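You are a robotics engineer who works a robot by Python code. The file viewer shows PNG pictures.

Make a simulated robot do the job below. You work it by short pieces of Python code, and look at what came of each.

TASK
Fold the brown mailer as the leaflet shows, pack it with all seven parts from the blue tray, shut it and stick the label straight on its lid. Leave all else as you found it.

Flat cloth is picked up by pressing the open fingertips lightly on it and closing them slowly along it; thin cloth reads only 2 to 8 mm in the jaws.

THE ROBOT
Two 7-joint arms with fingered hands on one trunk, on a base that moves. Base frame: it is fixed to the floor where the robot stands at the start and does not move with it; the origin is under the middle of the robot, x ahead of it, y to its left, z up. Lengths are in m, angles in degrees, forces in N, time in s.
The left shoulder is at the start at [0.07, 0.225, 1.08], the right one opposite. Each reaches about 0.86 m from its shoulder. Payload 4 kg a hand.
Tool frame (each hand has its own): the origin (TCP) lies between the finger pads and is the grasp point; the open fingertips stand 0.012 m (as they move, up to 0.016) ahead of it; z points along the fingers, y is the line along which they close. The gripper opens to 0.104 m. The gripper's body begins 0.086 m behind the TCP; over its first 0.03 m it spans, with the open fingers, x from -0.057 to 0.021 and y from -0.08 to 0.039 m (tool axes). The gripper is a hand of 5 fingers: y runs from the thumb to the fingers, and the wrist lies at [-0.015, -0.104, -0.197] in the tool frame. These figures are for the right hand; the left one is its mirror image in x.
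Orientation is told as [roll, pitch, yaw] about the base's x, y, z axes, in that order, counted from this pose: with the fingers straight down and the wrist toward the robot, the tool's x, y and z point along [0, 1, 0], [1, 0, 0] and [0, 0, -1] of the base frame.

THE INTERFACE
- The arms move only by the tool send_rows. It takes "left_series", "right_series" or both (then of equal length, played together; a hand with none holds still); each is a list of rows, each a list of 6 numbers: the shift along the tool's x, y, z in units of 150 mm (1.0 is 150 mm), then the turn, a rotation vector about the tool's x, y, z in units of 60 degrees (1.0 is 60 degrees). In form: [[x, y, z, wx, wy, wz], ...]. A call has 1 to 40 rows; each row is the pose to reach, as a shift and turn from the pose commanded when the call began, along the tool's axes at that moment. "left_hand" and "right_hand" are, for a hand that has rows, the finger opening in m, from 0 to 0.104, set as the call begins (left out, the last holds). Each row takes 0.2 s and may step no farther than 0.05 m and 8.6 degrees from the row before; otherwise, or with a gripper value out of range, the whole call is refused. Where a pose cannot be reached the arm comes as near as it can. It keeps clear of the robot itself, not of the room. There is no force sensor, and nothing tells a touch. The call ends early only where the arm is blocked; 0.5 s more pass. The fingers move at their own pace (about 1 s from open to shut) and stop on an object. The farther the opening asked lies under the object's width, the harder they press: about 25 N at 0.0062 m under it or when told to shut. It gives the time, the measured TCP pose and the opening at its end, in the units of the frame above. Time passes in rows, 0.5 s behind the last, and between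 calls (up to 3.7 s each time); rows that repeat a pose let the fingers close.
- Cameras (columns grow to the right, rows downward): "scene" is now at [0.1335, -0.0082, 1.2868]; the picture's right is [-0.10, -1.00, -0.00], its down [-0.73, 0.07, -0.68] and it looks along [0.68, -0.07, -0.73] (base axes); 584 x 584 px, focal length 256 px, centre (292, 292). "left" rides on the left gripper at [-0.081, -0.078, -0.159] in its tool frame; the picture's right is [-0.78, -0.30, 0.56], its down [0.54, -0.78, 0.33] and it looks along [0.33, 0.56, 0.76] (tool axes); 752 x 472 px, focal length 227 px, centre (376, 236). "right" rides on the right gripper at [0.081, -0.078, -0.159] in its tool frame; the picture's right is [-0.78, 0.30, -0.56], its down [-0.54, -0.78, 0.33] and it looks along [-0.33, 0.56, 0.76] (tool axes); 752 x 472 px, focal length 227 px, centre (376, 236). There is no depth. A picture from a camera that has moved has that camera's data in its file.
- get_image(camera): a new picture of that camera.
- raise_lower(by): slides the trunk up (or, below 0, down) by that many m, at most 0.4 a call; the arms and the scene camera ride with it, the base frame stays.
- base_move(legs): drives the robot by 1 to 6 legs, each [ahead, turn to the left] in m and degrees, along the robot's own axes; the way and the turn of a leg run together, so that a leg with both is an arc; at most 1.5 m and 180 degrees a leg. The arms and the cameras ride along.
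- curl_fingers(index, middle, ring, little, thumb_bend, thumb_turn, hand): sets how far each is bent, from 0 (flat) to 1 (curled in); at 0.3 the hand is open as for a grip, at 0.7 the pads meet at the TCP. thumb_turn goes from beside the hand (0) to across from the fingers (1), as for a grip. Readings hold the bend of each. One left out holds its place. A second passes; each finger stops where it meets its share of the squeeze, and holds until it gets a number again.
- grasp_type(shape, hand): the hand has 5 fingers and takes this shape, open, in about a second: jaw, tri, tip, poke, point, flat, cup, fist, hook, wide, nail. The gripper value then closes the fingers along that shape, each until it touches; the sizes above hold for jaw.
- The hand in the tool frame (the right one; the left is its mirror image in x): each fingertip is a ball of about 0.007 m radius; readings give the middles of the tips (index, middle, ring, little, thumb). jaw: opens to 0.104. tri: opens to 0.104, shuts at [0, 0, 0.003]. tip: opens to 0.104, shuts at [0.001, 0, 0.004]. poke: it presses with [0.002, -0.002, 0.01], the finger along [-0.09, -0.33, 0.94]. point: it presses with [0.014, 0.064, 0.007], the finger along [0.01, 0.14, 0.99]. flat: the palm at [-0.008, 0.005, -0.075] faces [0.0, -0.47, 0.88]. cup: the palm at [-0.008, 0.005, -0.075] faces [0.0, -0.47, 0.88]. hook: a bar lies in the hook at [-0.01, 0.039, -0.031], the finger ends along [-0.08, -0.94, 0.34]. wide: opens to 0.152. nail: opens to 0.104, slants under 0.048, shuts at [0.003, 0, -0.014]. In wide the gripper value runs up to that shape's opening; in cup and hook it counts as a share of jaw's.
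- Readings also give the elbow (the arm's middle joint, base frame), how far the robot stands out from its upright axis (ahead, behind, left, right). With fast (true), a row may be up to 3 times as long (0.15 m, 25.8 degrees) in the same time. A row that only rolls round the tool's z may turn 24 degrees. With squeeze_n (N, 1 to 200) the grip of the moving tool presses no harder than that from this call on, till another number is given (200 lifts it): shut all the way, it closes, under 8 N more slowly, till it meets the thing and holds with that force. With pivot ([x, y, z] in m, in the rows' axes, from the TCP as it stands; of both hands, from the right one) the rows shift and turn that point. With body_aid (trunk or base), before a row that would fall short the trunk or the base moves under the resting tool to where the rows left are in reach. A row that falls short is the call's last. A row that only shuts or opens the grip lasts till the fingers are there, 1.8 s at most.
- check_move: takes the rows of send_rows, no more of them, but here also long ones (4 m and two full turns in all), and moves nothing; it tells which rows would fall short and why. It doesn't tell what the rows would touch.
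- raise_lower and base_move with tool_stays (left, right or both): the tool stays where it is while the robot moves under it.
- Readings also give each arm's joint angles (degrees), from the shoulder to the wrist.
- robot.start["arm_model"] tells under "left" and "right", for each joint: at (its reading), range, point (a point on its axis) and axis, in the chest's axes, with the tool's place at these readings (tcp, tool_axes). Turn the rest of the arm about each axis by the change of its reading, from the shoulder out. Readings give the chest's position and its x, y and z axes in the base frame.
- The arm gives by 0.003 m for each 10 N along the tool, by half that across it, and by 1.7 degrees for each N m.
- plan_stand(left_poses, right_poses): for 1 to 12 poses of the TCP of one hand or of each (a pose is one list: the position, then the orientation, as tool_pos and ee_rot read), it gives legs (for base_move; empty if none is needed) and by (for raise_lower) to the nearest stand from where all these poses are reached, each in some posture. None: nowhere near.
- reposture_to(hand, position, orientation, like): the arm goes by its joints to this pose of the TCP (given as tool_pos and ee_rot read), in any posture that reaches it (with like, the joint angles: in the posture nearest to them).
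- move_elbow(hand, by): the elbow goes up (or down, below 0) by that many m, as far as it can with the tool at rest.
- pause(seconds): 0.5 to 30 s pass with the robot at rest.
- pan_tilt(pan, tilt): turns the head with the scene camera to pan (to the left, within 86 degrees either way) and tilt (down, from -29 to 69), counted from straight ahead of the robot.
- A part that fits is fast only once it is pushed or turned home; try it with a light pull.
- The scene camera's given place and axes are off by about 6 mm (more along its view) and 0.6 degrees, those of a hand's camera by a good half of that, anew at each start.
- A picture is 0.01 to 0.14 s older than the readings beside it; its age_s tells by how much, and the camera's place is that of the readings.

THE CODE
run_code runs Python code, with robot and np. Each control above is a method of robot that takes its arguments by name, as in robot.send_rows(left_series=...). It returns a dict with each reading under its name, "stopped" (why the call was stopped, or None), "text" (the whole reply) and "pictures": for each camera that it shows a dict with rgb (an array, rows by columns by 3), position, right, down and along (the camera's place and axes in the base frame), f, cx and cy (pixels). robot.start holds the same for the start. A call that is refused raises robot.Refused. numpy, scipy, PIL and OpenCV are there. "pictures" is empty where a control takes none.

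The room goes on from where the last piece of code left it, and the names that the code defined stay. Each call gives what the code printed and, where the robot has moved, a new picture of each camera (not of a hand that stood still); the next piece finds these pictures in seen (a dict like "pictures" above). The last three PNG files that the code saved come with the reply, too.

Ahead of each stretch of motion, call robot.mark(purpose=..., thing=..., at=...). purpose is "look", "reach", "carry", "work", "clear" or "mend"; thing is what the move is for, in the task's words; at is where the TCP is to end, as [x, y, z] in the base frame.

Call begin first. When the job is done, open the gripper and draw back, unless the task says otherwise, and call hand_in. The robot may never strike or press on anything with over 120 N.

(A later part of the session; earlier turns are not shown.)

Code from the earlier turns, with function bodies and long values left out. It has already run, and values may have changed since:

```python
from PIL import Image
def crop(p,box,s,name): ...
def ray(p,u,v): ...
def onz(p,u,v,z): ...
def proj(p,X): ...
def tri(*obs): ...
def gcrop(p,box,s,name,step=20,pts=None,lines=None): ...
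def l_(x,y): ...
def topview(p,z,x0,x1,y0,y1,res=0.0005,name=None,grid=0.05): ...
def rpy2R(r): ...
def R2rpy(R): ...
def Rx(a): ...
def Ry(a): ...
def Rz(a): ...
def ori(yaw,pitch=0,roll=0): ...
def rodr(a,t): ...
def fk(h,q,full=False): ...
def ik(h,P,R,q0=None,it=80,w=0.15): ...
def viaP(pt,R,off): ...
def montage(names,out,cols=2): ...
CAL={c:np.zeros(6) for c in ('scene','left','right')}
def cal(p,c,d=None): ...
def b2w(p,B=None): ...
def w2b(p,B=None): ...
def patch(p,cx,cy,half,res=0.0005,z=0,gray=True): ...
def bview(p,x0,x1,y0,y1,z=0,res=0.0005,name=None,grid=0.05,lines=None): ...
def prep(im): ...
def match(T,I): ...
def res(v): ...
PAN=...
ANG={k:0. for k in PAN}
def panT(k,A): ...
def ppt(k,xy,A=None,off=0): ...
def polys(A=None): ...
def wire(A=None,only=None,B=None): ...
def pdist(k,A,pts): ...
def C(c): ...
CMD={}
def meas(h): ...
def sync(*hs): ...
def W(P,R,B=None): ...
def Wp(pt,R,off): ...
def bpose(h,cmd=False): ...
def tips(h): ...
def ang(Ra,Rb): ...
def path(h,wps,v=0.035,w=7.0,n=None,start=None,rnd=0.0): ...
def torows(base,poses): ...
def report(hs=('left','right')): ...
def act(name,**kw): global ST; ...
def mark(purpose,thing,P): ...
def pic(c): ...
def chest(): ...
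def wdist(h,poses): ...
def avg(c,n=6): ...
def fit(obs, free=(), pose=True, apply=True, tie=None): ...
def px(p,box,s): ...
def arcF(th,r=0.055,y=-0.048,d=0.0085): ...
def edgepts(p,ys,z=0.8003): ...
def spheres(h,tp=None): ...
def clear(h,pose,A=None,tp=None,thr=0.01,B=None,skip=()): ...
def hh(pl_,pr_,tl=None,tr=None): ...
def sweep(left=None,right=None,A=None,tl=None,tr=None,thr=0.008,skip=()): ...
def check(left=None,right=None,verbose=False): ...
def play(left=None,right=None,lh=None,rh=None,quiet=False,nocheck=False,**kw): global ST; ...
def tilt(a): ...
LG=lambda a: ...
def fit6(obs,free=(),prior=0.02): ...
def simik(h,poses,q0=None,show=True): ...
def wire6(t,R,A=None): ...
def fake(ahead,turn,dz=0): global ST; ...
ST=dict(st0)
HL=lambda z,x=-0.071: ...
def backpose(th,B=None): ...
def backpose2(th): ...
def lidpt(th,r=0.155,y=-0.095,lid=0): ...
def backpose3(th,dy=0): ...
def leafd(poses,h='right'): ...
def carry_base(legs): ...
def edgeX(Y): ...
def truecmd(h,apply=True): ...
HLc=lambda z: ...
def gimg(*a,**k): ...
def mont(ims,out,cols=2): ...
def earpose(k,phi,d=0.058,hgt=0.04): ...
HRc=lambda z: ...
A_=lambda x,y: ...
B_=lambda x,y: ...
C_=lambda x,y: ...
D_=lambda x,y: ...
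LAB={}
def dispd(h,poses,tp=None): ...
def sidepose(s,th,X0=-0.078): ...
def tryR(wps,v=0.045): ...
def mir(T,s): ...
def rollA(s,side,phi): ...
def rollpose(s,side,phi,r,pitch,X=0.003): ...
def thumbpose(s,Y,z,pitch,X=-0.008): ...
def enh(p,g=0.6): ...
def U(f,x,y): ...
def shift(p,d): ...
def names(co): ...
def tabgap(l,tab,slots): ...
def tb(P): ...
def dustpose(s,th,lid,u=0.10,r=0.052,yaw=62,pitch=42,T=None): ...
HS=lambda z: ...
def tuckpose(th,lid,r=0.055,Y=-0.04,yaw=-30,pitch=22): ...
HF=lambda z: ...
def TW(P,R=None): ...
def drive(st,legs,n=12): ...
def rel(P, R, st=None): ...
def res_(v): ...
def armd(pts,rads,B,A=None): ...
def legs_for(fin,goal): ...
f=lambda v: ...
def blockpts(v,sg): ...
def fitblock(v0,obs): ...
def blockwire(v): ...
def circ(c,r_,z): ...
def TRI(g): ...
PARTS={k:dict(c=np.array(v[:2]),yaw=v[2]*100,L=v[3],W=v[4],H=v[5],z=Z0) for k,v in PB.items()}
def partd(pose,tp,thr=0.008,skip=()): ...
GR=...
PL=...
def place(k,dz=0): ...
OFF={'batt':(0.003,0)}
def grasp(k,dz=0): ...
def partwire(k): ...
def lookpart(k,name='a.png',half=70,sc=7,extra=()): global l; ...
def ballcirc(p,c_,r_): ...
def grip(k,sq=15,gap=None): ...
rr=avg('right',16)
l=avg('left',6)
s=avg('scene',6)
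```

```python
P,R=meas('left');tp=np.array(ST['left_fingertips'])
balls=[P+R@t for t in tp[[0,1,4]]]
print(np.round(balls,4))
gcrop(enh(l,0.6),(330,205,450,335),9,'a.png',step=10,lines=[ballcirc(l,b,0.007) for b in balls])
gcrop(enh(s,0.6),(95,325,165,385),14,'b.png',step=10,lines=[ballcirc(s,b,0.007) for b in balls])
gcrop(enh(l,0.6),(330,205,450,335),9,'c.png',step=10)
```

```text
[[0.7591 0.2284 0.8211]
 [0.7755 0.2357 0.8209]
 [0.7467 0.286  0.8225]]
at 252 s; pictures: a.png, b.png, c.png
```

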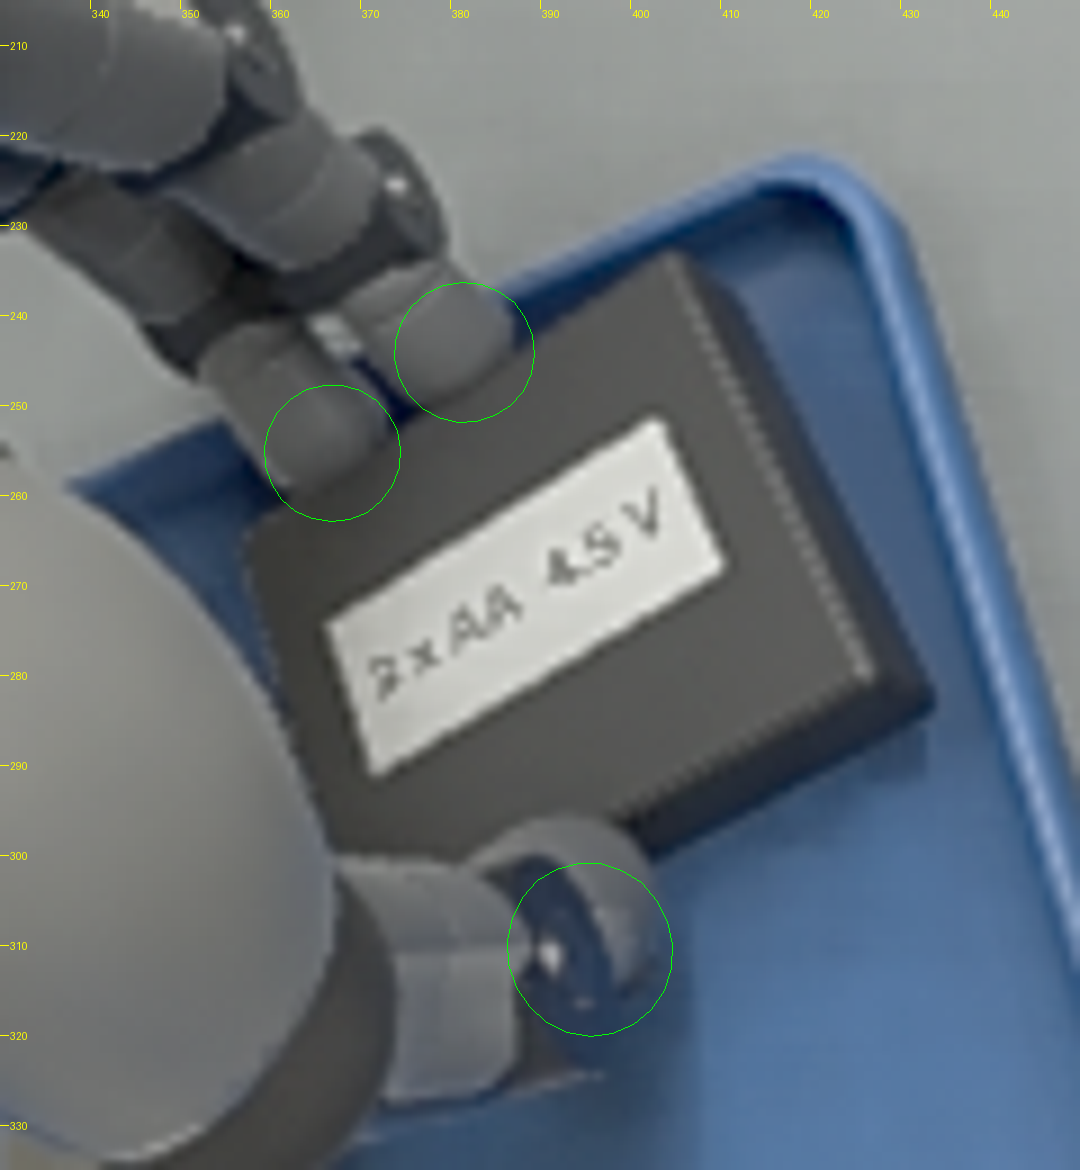

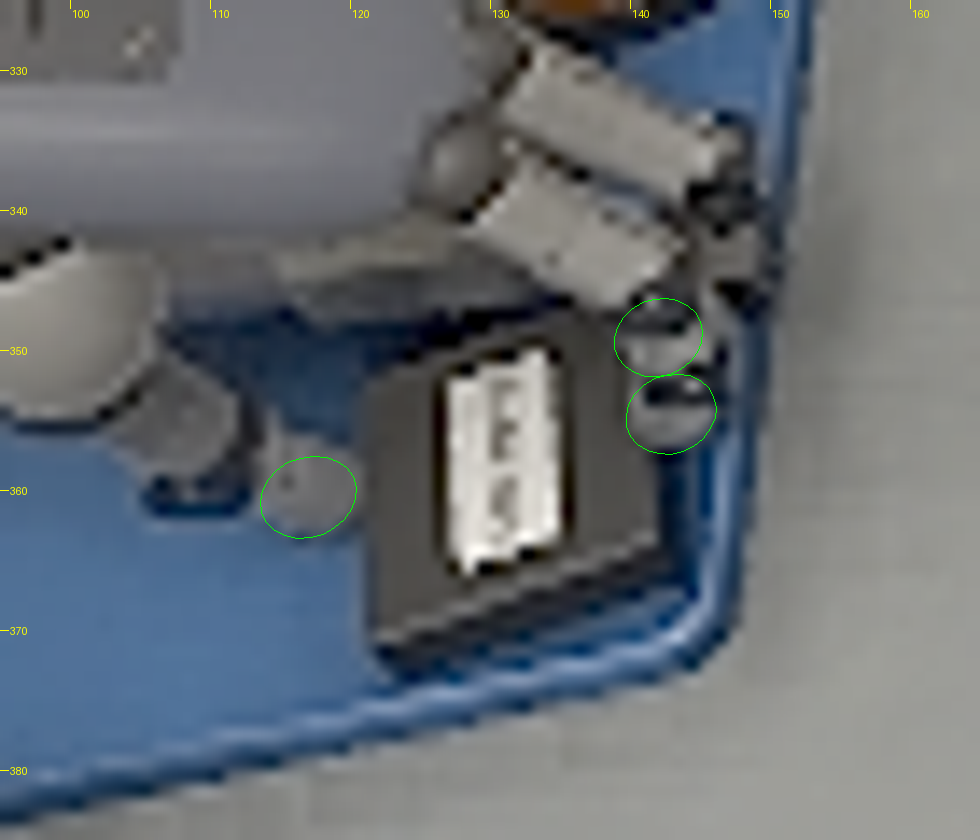

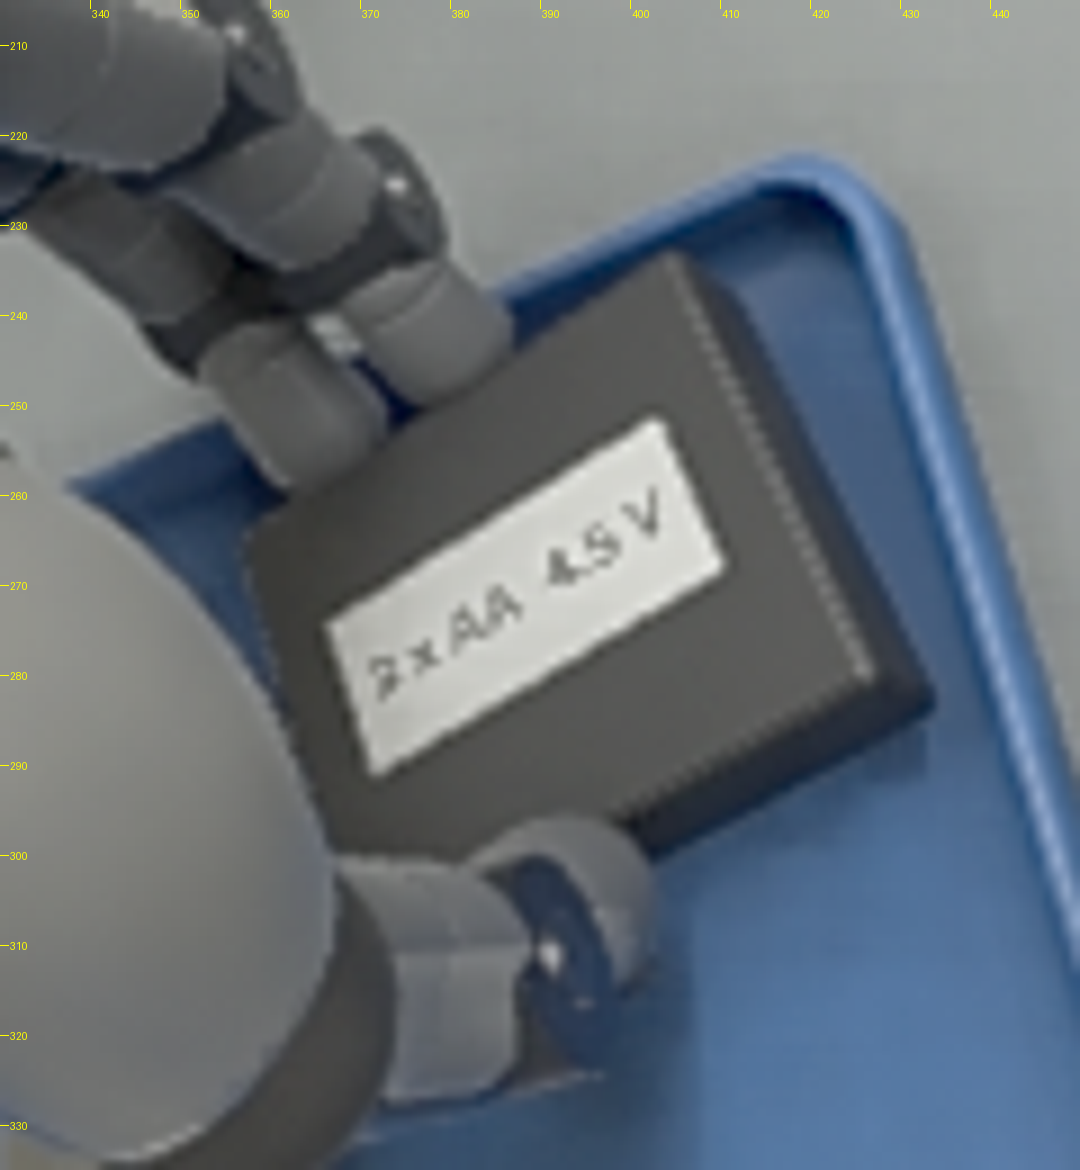

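```python
def plane(p,a,b):
    o,d1=ray(p,*a);o,d2=ray(p,*b);n=np.cross(d1,d2);return o,n/np.linalg.norm(n)
def lineat(p,a,b,q,uv):
    o,n=plane(p,a,b);o2,d=ray(q,*uv);return o2+d*((o-o2)@n)/(d@n)
for dl in ((0,0),(1.5,3.5)):
    dl=np.array(dl)
    X=lineat(s,(146.3,365),(151.3,330),l,np.array((400,230.5))+dl);print('rim',X.round(4),tb(X).round(4))
    X=lineat(s,(121.3,370),(121,353),l,np.array((412,288))+dl);print('batt left top',X.round(4))
    print('corner near-left top',tri((s,121.3,370.3),(l,*(np.array((427,280))+dl))))
    print('corner near-right top',tri((s,142,363),(l,*(np.array((404.3,233))+dl))))
    print('corner near-left bot',tri((s,123,373.5),(l,*(np.array((434,283.5))+dl))))
    print('corner near-right bot',tri((s,144,367),(l,*(np.array((412.5,238.5))+dl))))
    for a,b in (((128,366),(410.5,268)),((135,363),(403.3,251)),((126.8,352),(371.3,291.3)),((133.7,350),(366,274))):
        print('label',tri((s,*a),(l,*(np.array(b)+dl))))
print(l['position'],s['position'])
```

```text
rim [0.7432 0.2167 0.8149] [0.7695 0.0844 0.0146]
batt left top [0.7317 0.2707 0.8225]
corner near-left top (array([0.7193, 0.2662, 0.8223]), [0.0, 0.0])
corner near-right top (array([0.7357, 0.2235, 0.8213]), [0.0002, 0.0002])
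corner near-left bot (array([0.7178, 0.267 , 0.8103]), [0.0007, 0.0007])
corner near-right bot (array([0.7339, 0.224 , 0.8066]), [0.0013, 0.0013])
label (array([0.7312, 0.255 , 0.8213]), [0.001, 0.001])
label (array([0.7368, 0.24  , 0.8224]), [0.0004, 0.0004])
label (array([0.7683, 0.2696, 0.8238]), [0.0001, 0.0001])
label (array([0.7731, 0.2542, 0.8242]), [0.0006, 0.0006])
rim [0.7438 0.2186 0.8111] [0.7705 0.0862 0.0108]
batt left top [0.7324 0.2727 0.8187]
corner near-left top (array([0.7202, 0.2681, 0.8194]), [0.0007, 0.0007])
corner near-right top (array([0.7368, 0.2253, 0.818 ]), [0.0005, 0.0005])
corner near-left bot (array([0.7187, 0.269 , 0.8072]), [0.0, 0.0])
corner near-right bot (array([0.735 , 0.2259, 0.803 ]), [0.0006, 0.0006])
label (array([0.7323, 0.2569, 0.8181]), [0.0004, 0.0004])
label (array([0.7379, 0.2418, 0.8191]), [0.0002, 0.0002])
label (array([0.77  , 0.2719, 0.8201]), [0.0005, 0.0005])
label (array([0.7749, 0.2564, 0.8204]), [0.0, 0.0])
[0.6578 0.3036 0.9811] [ 0.4045 -0.115   1.4011]
at 252 s; pictures: none, as the robot has not moved
```

```python
P,R=meas('left');R=CMD['left'][1]
P1=P+R@np.array([0,-0.009,0]);P1[2]=0.8228
P2=P1+R@np.array([0,0.002,0]);P2[2]=0.8170
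mark('mend','battery holder',P2)
play(left=path('left',[(P1,R)],n=3))
play(left=[(P1,R)]+path('left',[(P2,R)],n=2,start=(P1,R)),lh=0.053)
l=avg('left',3);gcrop(enh(l,0.6),(330,205,450,335),7,'a.png',step=10)
print(ST['left_fingertips'])
```

```text
t 252.8 rows 3
left box [0.0518 0.3147 0.0257] err mm [0.5 0.  3.2] deg 0.2 gap 0.0413 q [29.9, 64.4, -39.3, 86.0, 102.7, -64.9, -68.2]
t 255.1 rows 3
left box [0.0521 0.3124 0.0174] err mm [ 0.3 -0.4  0.7] deg 0.1 gap 0.0524 q [29.8, 63.6, -39.6, 85.3, 102.1, -64.5, -68.4]
[[-0.0093, 0.033, 0.0039], [0.0088, 0.0329, 0.0044], [0.0252, -0.0067, -0.0553], [0.036, -0.008, -0.0616], [-0.0002, -0.0331, 0.0027]]
at 255 s; pictures: scene, left, a.png
```

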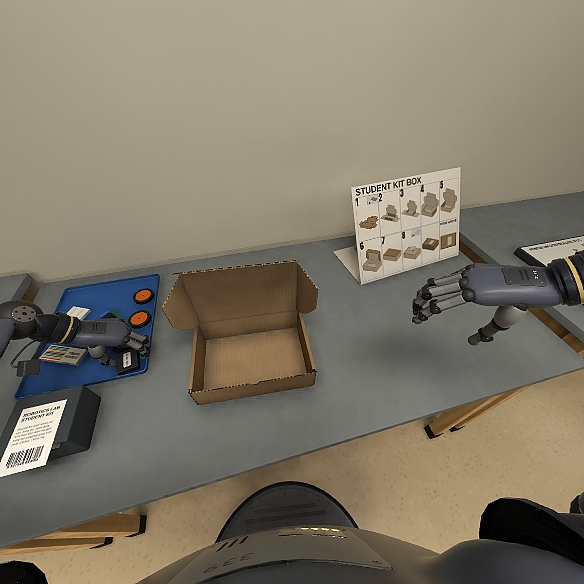

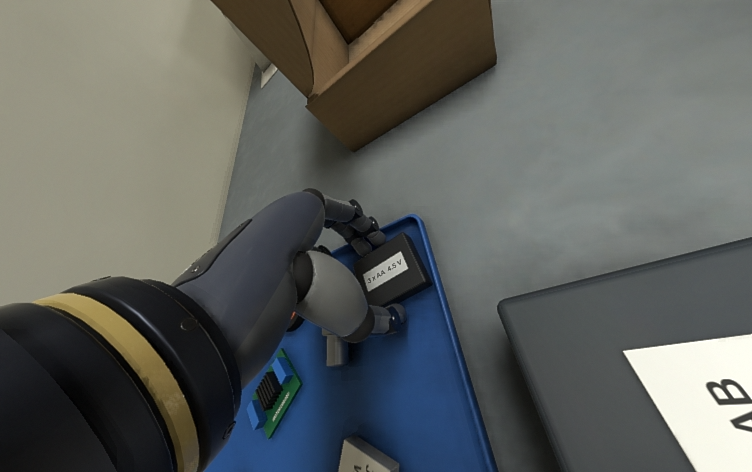

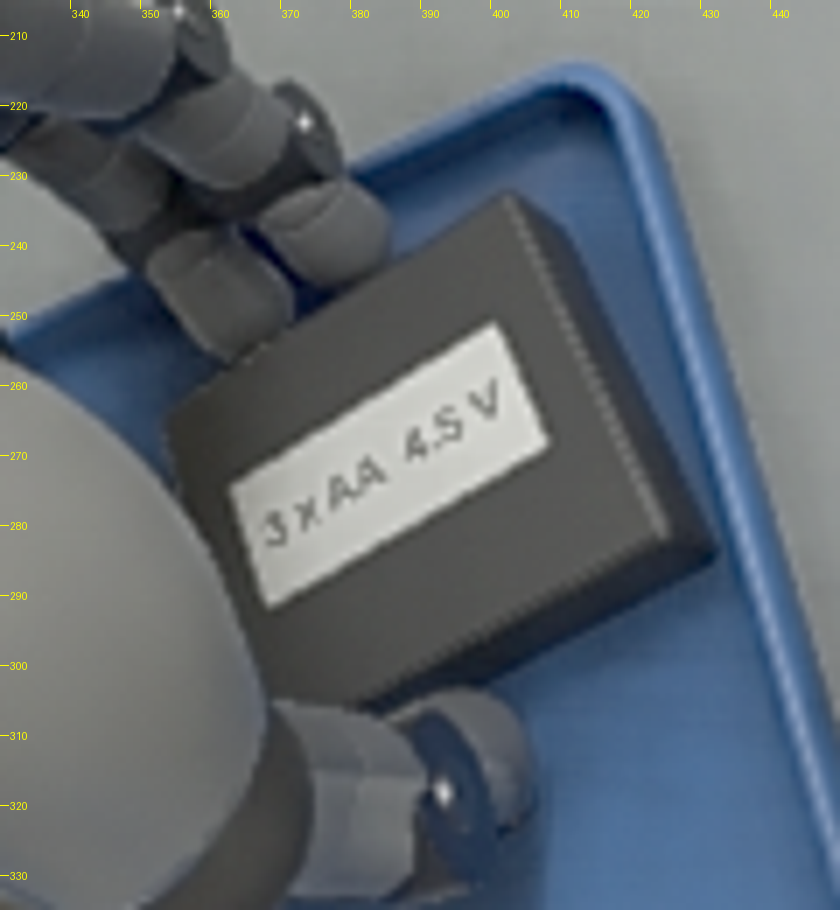

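```python
mark('reach','battery holder',CMD['left'][0])
play(left=[CMD['left']],lh=0.0,squeeze_n=15)
print(ST['left_fingertips'])
GR['batt']=(-69.6,0.046,0.057,0.0142)
P,R=CMD['left']
def yawof(R): 
    y=R[:,1];return np.degrees(np.arctan2(y[1],y[0]))
wps=[(P+[0,0,0.025],R,0.018),(np.array([0.735,0.25,0.905]),ori(-62)),(np.array([0.675,0.17,0.92]),ori(-58)),(np.array([0.668,0.07,0.925]),ori(-66)),(place('batt',0.098)[0]+[-0.012,0.025,0],ori(-80)),place('batt',0.06),place('batt',0.015),place('batt',0.0005)+(0.012,)]
pa=path('left',wps,v=0.035,rnd=0.8)
tp=TRI(0.046)
sweep(left=pa,tl=tp,thr=0.012);print(wdist('left',pa).round(2),dispd('left',pa,tp),check(pa),len(pa))
_=simik('left',pa[::3])
```

```text
t 256.4 rows 1
left box [0.0523 0.3121 0.0172] err mm [ 0.5 -0.6  0.5] deg 0.2 gap 0.0412 q [29.8, 63.6, -39.6, 85.3, 102.1, -64.5, -68.4]
[[-0.0085, 0.0273, 0.0035], [0.0091, 0.0286, 0.0041], [0.0251, -0.0074, -0.0616], [0.0357, -0.0073, -0.0663], [-0.0005, -0.0302, 0.0033]]
8 L {'dustL:palm': 12} R {} 
13 L {'tuck:wrist': 9} R {} 
16 L {'floor:middle_tip': 3, 'floor:index_tip': 4, 'floor:thumb_tip': 4, 'table:index_tip': 6, 'table:middle_tip': 6, 'table:thumb_tip': 7, 'floor:index': 11, 'floor:middle': 11} R {} 
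[0.49 0.47 0.45 0.42 0.39 0.35 0.33 0.32 0.32 0.32 0.33 0.34 0.36 0.38 0.4  0.41 0.41] 0.047 True 17
[ 30.  65. -39.  87. 102. -66. -67.] err 0 margin 49 elbow [-0.26  0.49  0.27]
[ 28.  75. -35. 106. 102. -60. -46.] err 0 margin 38 elbow [-0.29  0.51  0.32]
[ 27.  78. -37. 125.  89. -54. -23.] err 0 margin 19 elbow [-0.3   0.52  0.33]
[ 36.  59. -43. 128.  77. -67. -13.] err 0 margin 16 elbow [-0.23  0.47  0.26]
[ 44.  40. -53. 120.  72. -73. -17.] err 0 margin 24 elbow [-0.17  0.39  0.22]
[ 40.  34. -59. 109.  69. -67. -28.] err 0 margin 35 elbow [-0.17  0.36  0.19]
at 256 s; pictures: scene, left
```

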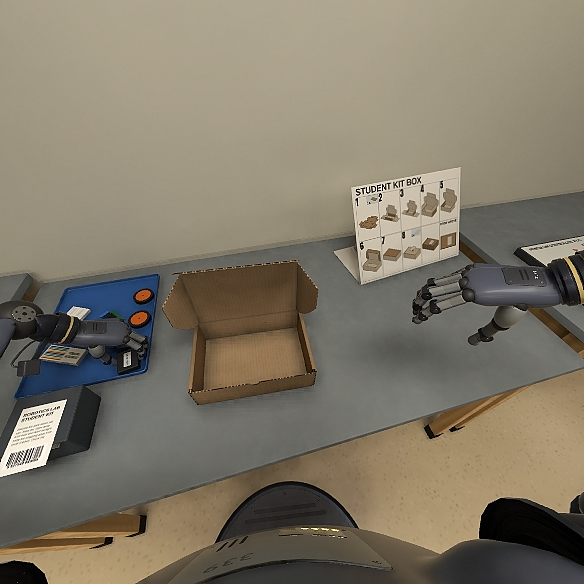

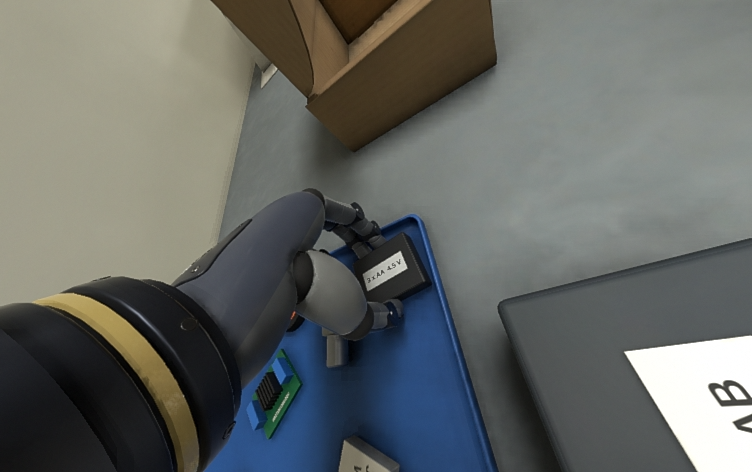

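```python
PL['batt']=(-0.036,-0.014,0.0,-82)
wps=[(P+[0,0,0.025],R,0.018),(np.array([0.733,0.25,0.905]),ori(-62)),(np.array([0.672,0.17,0.92]),ori(-58)),(np.array([0.665,0.07,0.925]),ori(-64)),(place('batt',0.098)[0]+[-0.012,0.025,0],ori(-73)),place('batt',0.06),place('batt',0.015),place('batt',0.0005)+(0.012,)]
pa=path('left',wps,v=0.035,rnd=0.8)
sweep(left=pa,tl=tp,thr=0.012)
mark('carry','battery holder',pa[-1][0])
play(left=pa)
```

```text
16 L {'floor:middle_tip': 3, 'floor:index_tip': 4, 'floor:thumb_tip': 4, 'table:index_tip': 6, 'table:middle_tip': 6, 'table:thumb_tip': 7, 'floor:index': 11, 'floor:middle': 11} R {} 
t 260.2 rows 17
left box [-0.0371 -0.0141  0.0173] err mm [-1.1 -0.1  0.3] deg 0.3 gap 0.0412 q [37.6, 34.8, -59.3, 110.2, 61.4, -63.4, -18.8]
at 260 s; pictures: scene, left
```

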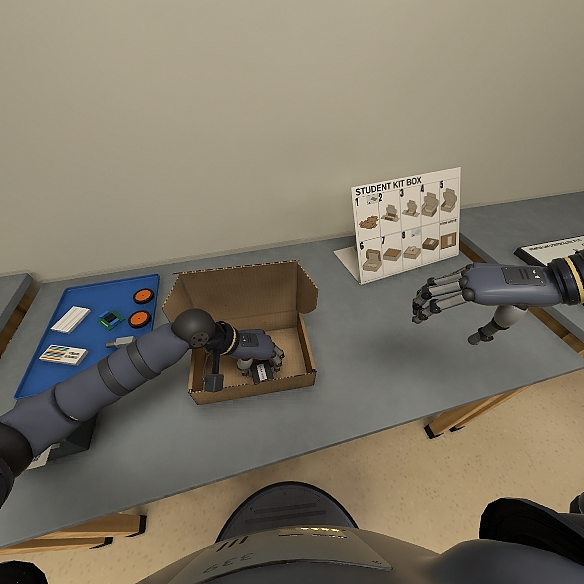

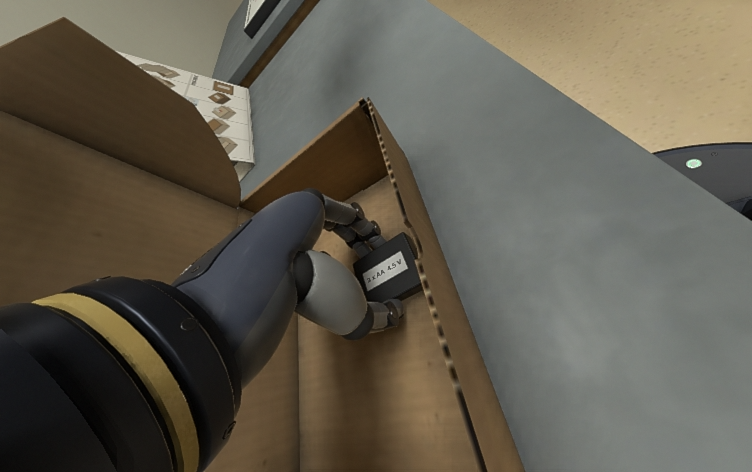

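```python
def outpath(k,nxt,y1=-60,y2=-50,z=0.92):
    P0,R0_=CMD['left'];a=yawof(R0_)
    g=grasp(nxt,0.045)
    up=P0.copy();up[2]=0.86
    top=P0.copy();top[2]=0.905;top[:2]+=[-0.01,0.02]
    mid=(g[0]+np.array([0.672,0.17,z]))/2;mid[2]=0.905
    return [(P0+[0,0,0.012],R0_,0.012),(up,R0_),(top,ori((2*a+y1)/3)),(np.array([0.665,0.07,z]),ori(y1)),(np.array([0.672,0.17,z]),ori(y2)),(mid,ori((y2+GR[nxt][0])/2)),g]
pa=[CMD['left']]*2+path('left',outpath('batt','jumper',-62,-50),v=0.04,rnd=0.8)
tp=TRI(0.056)
sweep(left=pa,tl=tp,thr=0.012);print(wdist('left',pa).round(2),dispd('left',pa,tp),check(pa),len(pa))
_=simik('left',pa[::3])
s=avg('scene',4);gcrop(enh(s,0.75),(10,265,170,405),6,'b.png',step=20,lines=sum([partwire(k) for k in PARTS if k!='batt'],[]))
```

```text
0 L {'floor:middle_tip': 3, 'floor:index_tip': 4, 'floor:thumb_tip': 4, 'table:index_tip': 6, 'table:middle_tip': 6, 'table:thumb_tip': 7, 'floor:index': 11, 'floor:middle': 11} R {} 
1 L {'floor:middle_tip': 3, 'floor:index_tip': 4, 'floor:thumb_tip': 4, 'table:index_tip': 6, 'table:middle_tip': 6, 'table:thumb_tip': 7, 'floor:index': 11, 'floor:middle': 11} R {} 
[0.4  0.4  0.39 0.37 0.35 0.33 0.31 0.31 0.31 0.31 0.33 0.35 0.38 0.4  0.43 0.46 0.48 0.51] 0.026 True 18
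[ 38.  35. -60. 110.  62. -63. -19.] err 0 margin 34 elbow [-0.18  0.36  0.18]
[ 42.  37. -58. 116.  64. -68. -14.] err 0 margin 28 elbow [-0.17  0.37  0.2 ]
[ 39.  55. -49. 129.  70. -66.  -6.] err 0 margin 15 elbow [-0.22  0.45  0.25]
[ 28.  79. -40. 129.  82. -51. -11.] err 0 margin 15 elbow [-0.3   0.52  0.34]
[ 22.  89. -38. 116.  92. -40. -17.] err 0 margin 28 elbow [-0.33  0.53  0.38]
[ 21.  85. -37.  97.  97. -39. -21.] err 0 margin 47 elbow [-0.32  0.53  0.37]
at 260 s; pictures: scene, b.png
```

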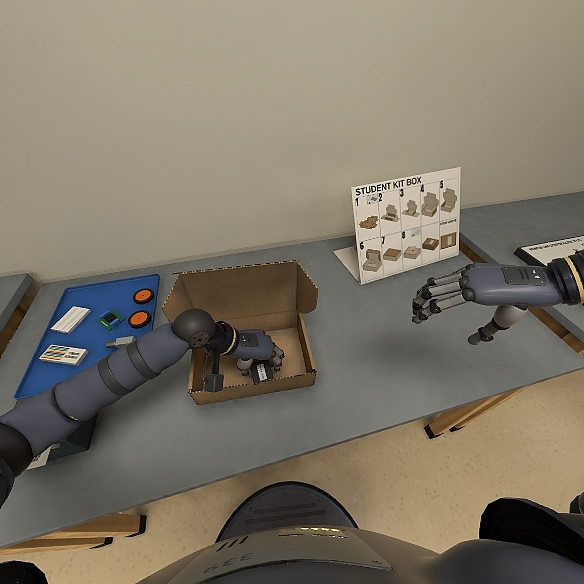

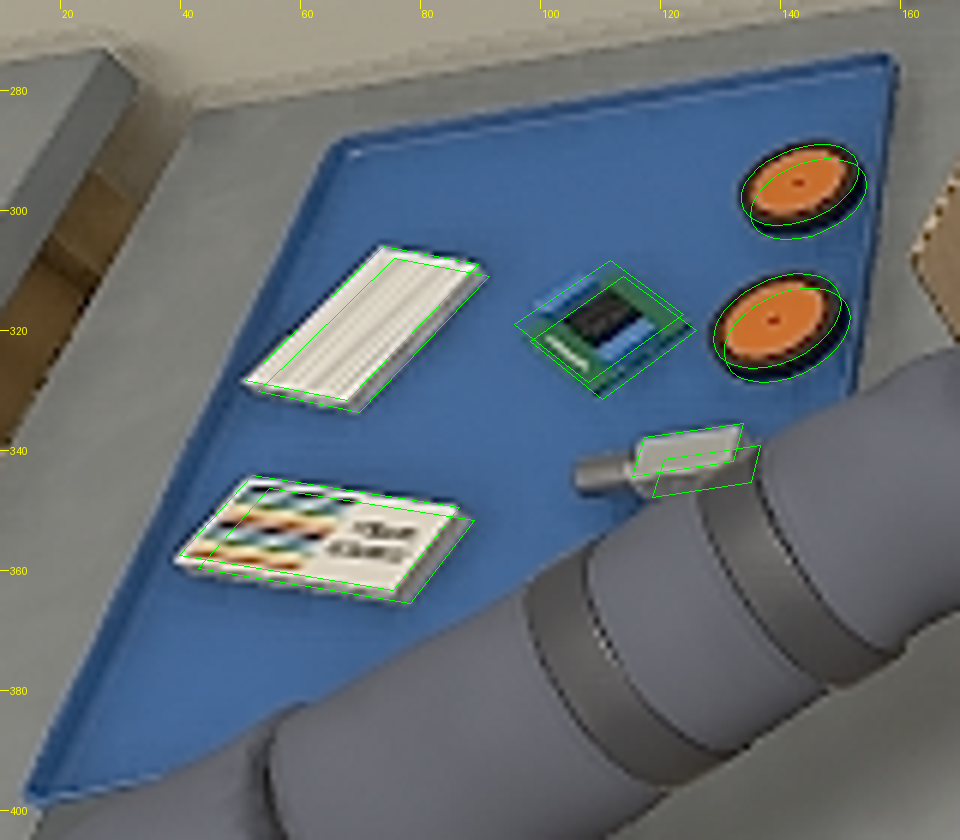

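```python
mark('clear','battery holder',pa[4][0])
play(left=pa[:5],lh=0.056,quiet=True)
mark('reach','jumper wire pack',grasp('jumper')[0])
play(left=pa[5:])
DONE=['batt']
f=lookpart('jumper',half=80,sc=6)
```

```text
t 265.6 rows 13
left box [0.095 0.477 0.06 ] err mm [0.3 0.  0.2] deg 0.1 gap 0.056 q [25.5, 78.2, -38.1, 81.3, 95.5, -41.5, -23.6]
at 266 s; pictures: scene, left, a.png
```

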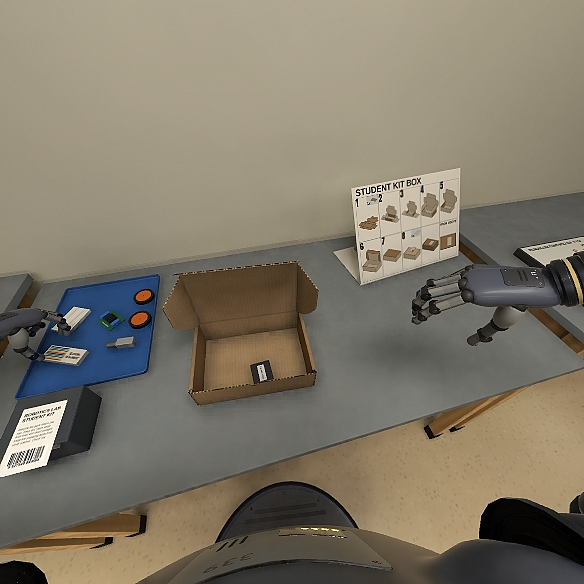

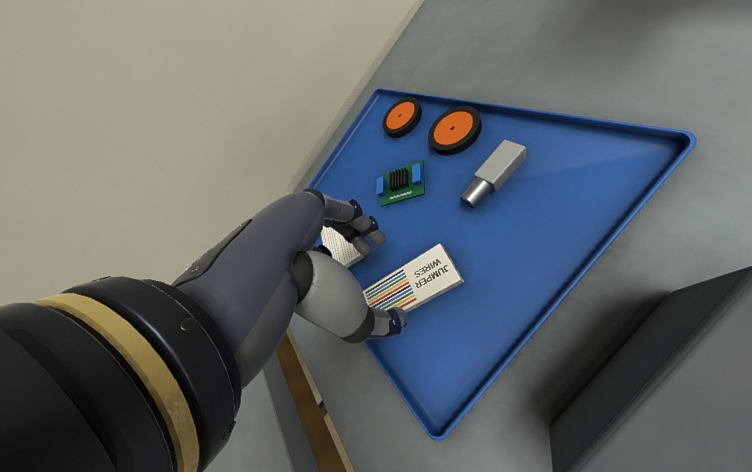

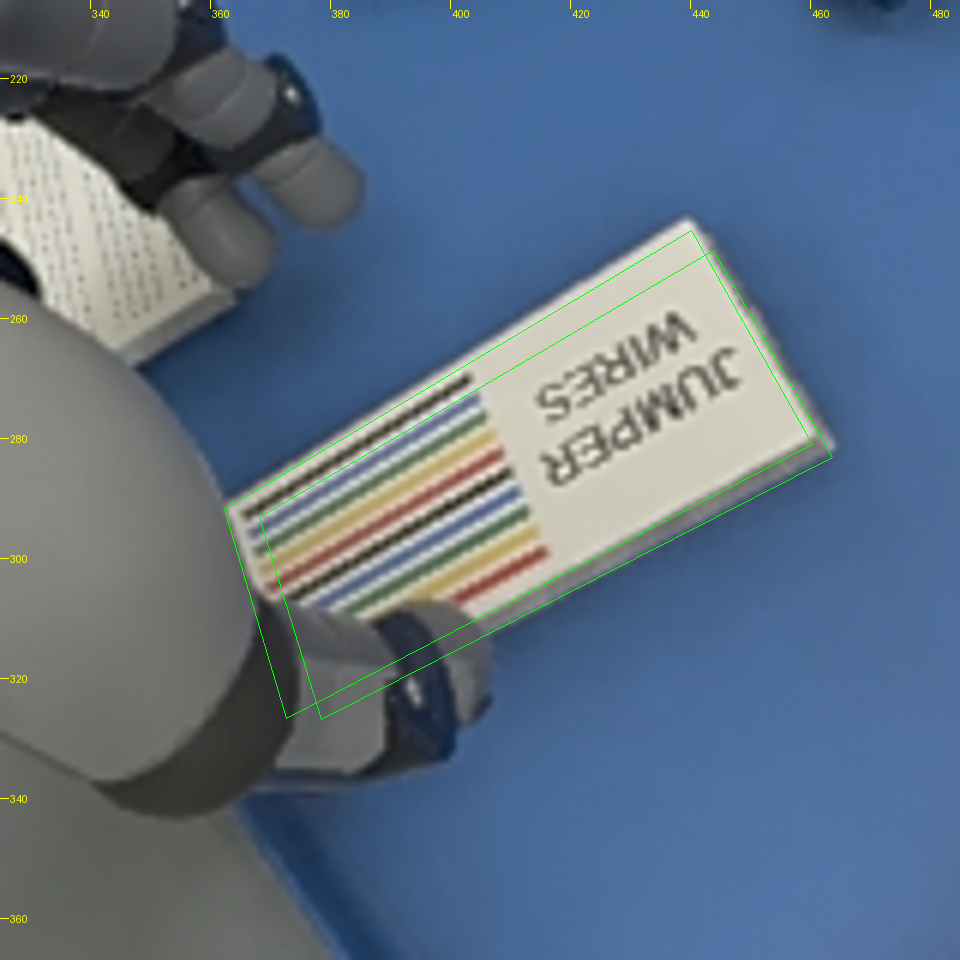

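```python
LJ=avg('left',5)
gcrop(enh(LJ,0.75),(365,85,545,220),6,'b.png',step=20,lines=sum([partwire(k) for k in PARTS if k not in('batt','jumper','bread')],[]))
print(partd(grasp('jumper'),TRI(0.056),skip=['batt']))
grip('jumper',sq=12)
f=lookpart('jumper',half=80,sc=6)
```

```text
{}
at grasp [ 0.6 -2.1  1. ]
t 267.9 rows 1
left box [0.095  0.4748 0.0156] err mm [ 0.3 -2.1  0.8] deg 0.2 gap 0.035 q [23.3, 73.9, -39.0, 77.2, 94.7, -38.0, -26.9]
gap 0.035 [[-0.009, 0.0229, 0.0041], [0.0088, 0.0228, 0.0043], [0.025, -0.0063, -0.0568], [0.0359, -0.0079, -0.0633], [0.0007, -0.0279, 0.0031]]
at 268 s; pictures: scene, left, b.png, a.png
```

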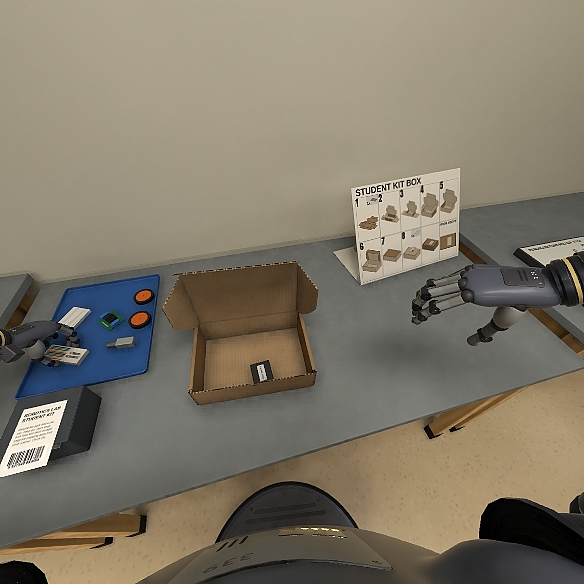

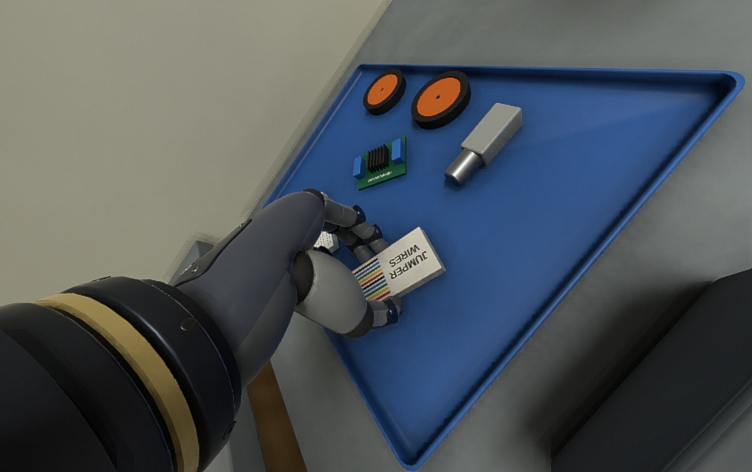

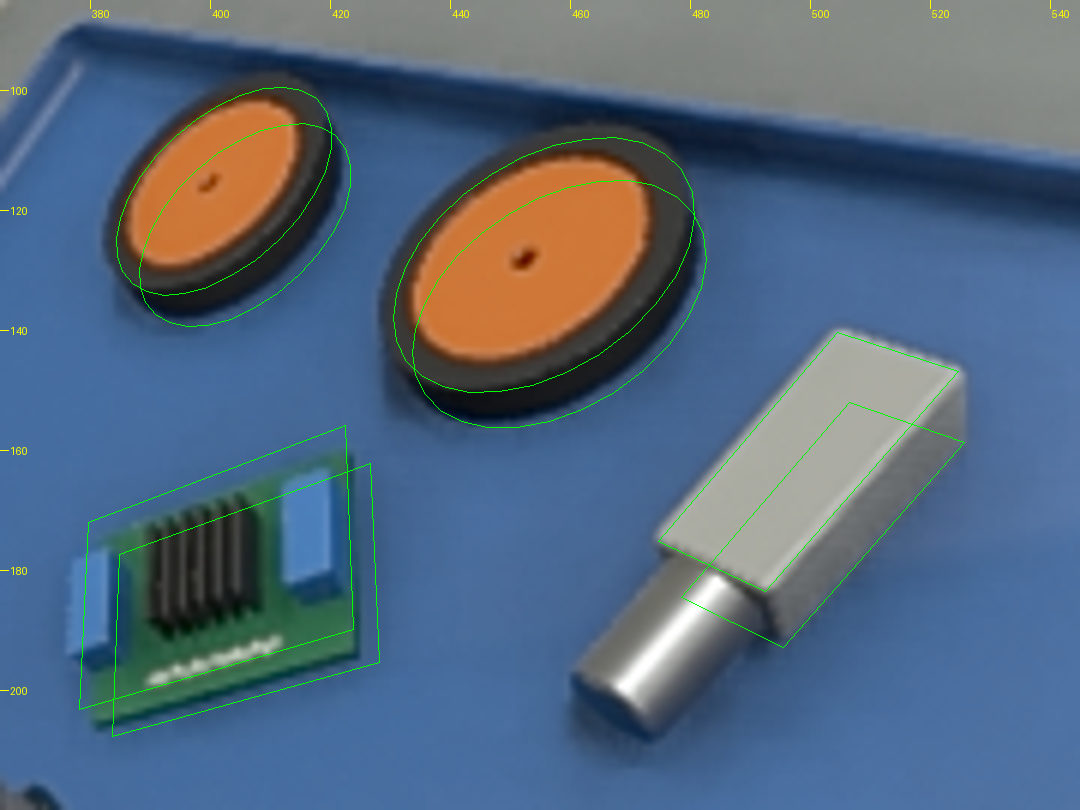

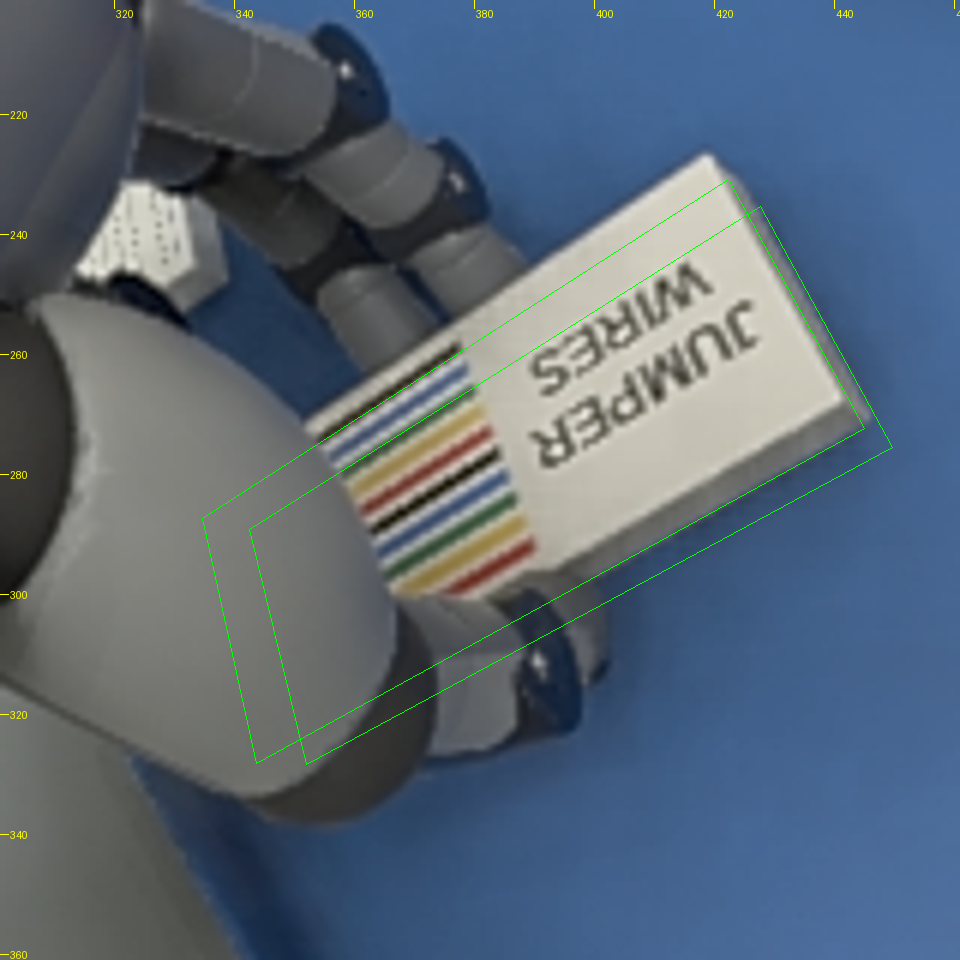

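```python
def inpath(k,y1=-35,y2=-35,z=0.92,pre=(-0.025,0.015),x1=0.672,x2=0.665):
    P0,R0_=CMD['left'];a=yawof(R0_);b=PL[k][3]
    mid=(P0+np.array([x1,0.17,z]))/2;mid[2]=0.908
    top=place(k,0)[0];top[2]=0.912;top[:2]+=pre
    return [(P0+[0,0,0.022],R0_,0.018),(mid,ori((a+y1)/2)),(np.array([x1,0.17,z]),ori(y1)),(np.array([x2,0.07,z]),ori(y2)),(top,ori((y2+2*(b+5))/3)),place(k,0.055),place(k,0.014),place(k,0.0)+(0.012,)]
def objd(poses,k,extra=None):
    p=PARTS[k];gR=ori(GR[k][0]);c0=np.array([0,0,-GR[k][3]])
    pts=np.array([gR.T@(c0+Rz(p['yaw'])@np.array([a*p['L']/2,b*p['W']/2,c*p['H']])) for a in np.linspace(-1,1,5) for b in np.linspace(-1,1,7) for c in (0,1)])
    o=[]
    for P,R in poses:
        Wd=pts@R.T+P;q=w2b(Wd)
        d=min((float(pdist(kk,ANG,q).min()),kk) for kk in PAN if kk!='floor')
        D=Rz(10);qq=(Wd-LAB['dNearR'])@D;dd=np.linalg.norm(np.maximum(np.maximum(np.array([-0.045,0,-0.1])-qq,qq-np.array([0.115,0.11,0.004])),0),axis=1).min()
        o.append(min(d,(dd,'disp')))
    return [(round(a*1000),b) for a,b in o]
s=avg('scene',4)
bview(enh(s,0.7),-0.11,0.11,-0.15,0.15,z=0.019,res=0.0003,name='a.png',grid=0.02)
PL['jumper']=(0.02,0.04,0.0,0)
pa=path('left',inpath('jumper',-35,-35),v=0.04,rnd=0.8);tp=TRI(0.037)
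sweep(left=pa,tl=tp,thr=0.012);print(wdist('left',pa).round(2),dispd('left',pa,tp),check(pa),len(pa));print(objd(pa,'jumper'))
_=simik('left',pa[::3]+pa[-1:])
```

```text
17 L {'lid:middle': 8, 'back:middle': 11} R {} 
18 L {'back:middle': 7, 'lid:middle': 11} R {} 
19 L {'floor:index_tip': 1, 'floor:middle_tip': 1, 'floor:thumb_tip': 1, 'table:index_tip': 3, 'table:middle_tip': 3, 'table:thumb_tip': 4, 'floor:middle': 7, 'back:middle': 7, 'floor:index': 8, 'table:index': 10, 'table:middle': 10, 'floor:thumb': 11} R {} 
[0.52 0.5  0.46 0.43 0.4  0.38 0.35 0.32 0.3  0.28 0.27 0.27 0.27 0.28 0.29 0.31 0.33 0.35 0.37 0.37] 0.03 True 20
[(89, 'disp'), (77, 'disp'), (57, 'disp'), (37, 'disp'), (31, 'disp'), (36, 'disp'), (41, 'disp'), (53, 'disp'), (52, 'sideL'), (28, 'sideL'), (26, 'stripL'), (25, 'innerL'), (23, 'innerL'), (21, 'stripL'), (19, 'innerL'), (19, 'stripL'), (27, 'innerL'), (34, 'innerL'), (35, 'innerL'), (35, 'innerL')]
[ 23.  76. -38.  80.  94. -39. -25.] err 0 margin 64 elbow [-0.3   0.52  0.32]
[ 20.  87. -38. 102.  90. -36. -11.] err 0 margin 42 elbow [-0.32  0.53  0.37]
[ 20.  90. -38. 122.  77. -38.   5.] err 0 margin 22 elbow [-0.33  0.53  0.39]
[ 23.  77. -37. 136.  60. -54.  21.] err 0 margin 8 elbow [-0.3   0.52  0.33]
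[ 32.  53. -45. 138.  40. -79.  38.] err 0 margin 6 elbow [-0.23  0.45  0.23]
[ 38.  35. -53. 129.  23. -95.  57.] err 0 margin 15 elbow [-0.18  0.37  0.19]
[ 33.  29. -59. 117.  10. -92.  66.] err 0 margin 23 elbow [-0.19  0.34  0.16]
[ 32.  30. -60. 116.   9. -90.  67.] err 0 margin 25 elbow [-0.2   0.34  0.15]
at 268 s; pictures: scene, a.png
```

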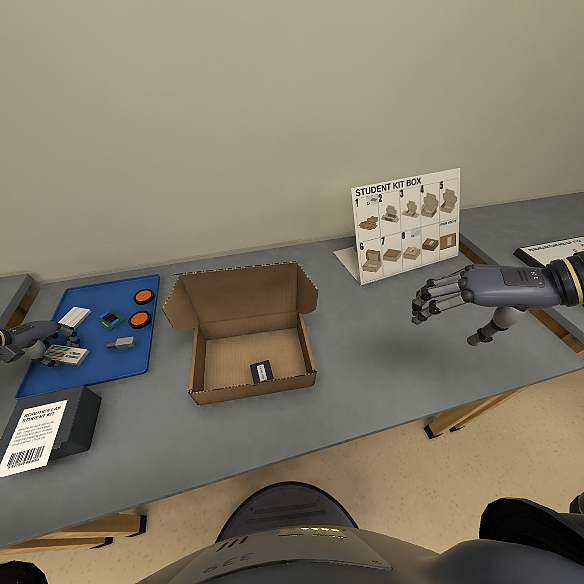

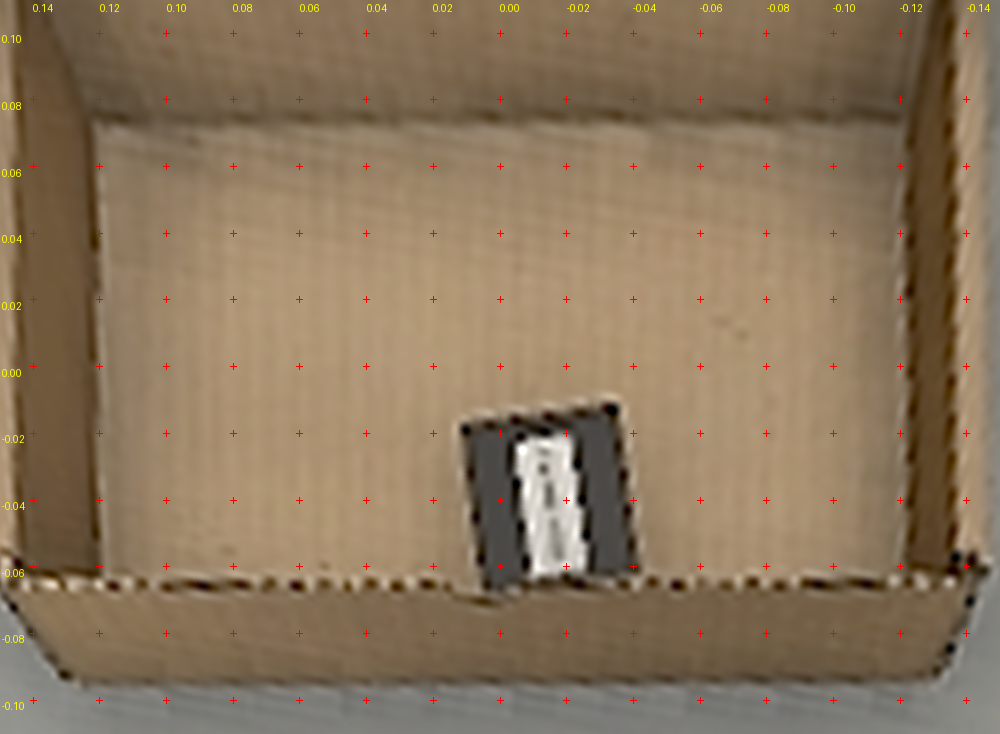

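```python
PL['jumper']=(0.017,0.04,0.0,0)
pa=path('left',inpath('jumper',-40,-42),v=0.04,rnd=0.8)
sweep(left=pa[:-1],tl=tp,thr=0.012);print(wdist('left',pa).round(2),min(objd(pa,'jumper')))
mark('carry','jumper wire pack',pa[-1][0])
play(left=pa)
```

```text
18 L {'lid:middle': 11} R {} 
19 L {'back:middle': 10} R {} 
[0.52 0.5  0.47 0.44 0.41 0.38 0.35 0.33 0.31 0.29 0.28 0.27 0.27 0.28 0.29 0.3  0.31 0.33 0.35 0.37 0.37] (19, 'innerL')
t 272.6 rows 21
left box [0.0175 0.0394 0.0152] err mm [ 0.5 -0.6  1.1] deg 0.4 gap 0.0334 q [30.8, 29.1, -58.4, 116.3, 8.5, -90.2, 65.6]
at 273 s; pictures: scene, left
```

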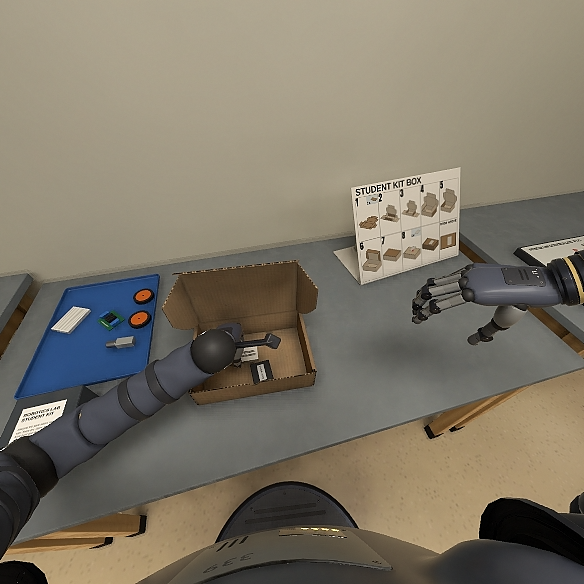

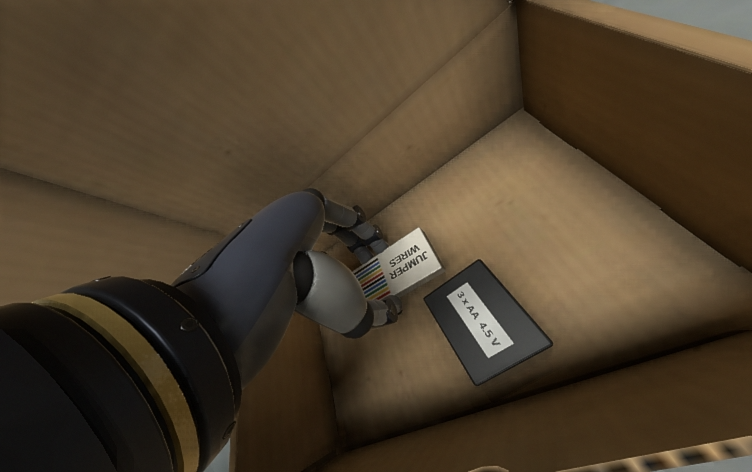

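```python
OFF['motor']=(0.006,0)
def outpath(k,nxt,y1=-42,y2=-40,z=0.92,back=(-0.028,0.015),x1=0.672,x2=0.665):
    P0,R0_=CMD['left'];a=yawof(R0_)
    g=grasp(nxt,0.045)
    up=P0.copy();up[2]=0.865;up[0]-=0.004
    top=P0.copy();top[2]=0.908;top[:2]+=back
    mid=(g[0]+np.array([x1,0.17,z]))/2;mid[2]=0.905;mid[1]+=0.015
    return [(P0+[0,0,0.012],R0_,0.012),(up,R0_),(top,ori((2*a+y1)/3)),(np.array([x2,0.07,z]),ori(y1)),(np.array([x1,0.17,z]),ori(y2)),(mid,ori((y2+GR[nxt][0])/2)),g]
pa=[CMD['left']]*2+path('left',outpath('jumper','motor',-38,-30),v=0.04,rnd=0.8)
tp=TRI(0.046)
sweep(left=pa[2:],tl=tp,thr=0.012);print(wdist('left',pa).round(2),dispd('left',pa,tp),check(pa),len(pa))
DONE+=['jumper'];print(partd(grasp('motor'),TRI(0.038),skip=DONE))
```

```text
0 L {'back:middle': 8, 'lid:middle': 11} R {} 
[0.37 0.37 0.36 0.35 0.32 0.3  0.29 0.28 0.27 0.27 0.27 0.28 0.3  0.32 0.35 0.37 0.4  0.43] 0.057 True 18
{}
at 273 s; pictures: scene
```

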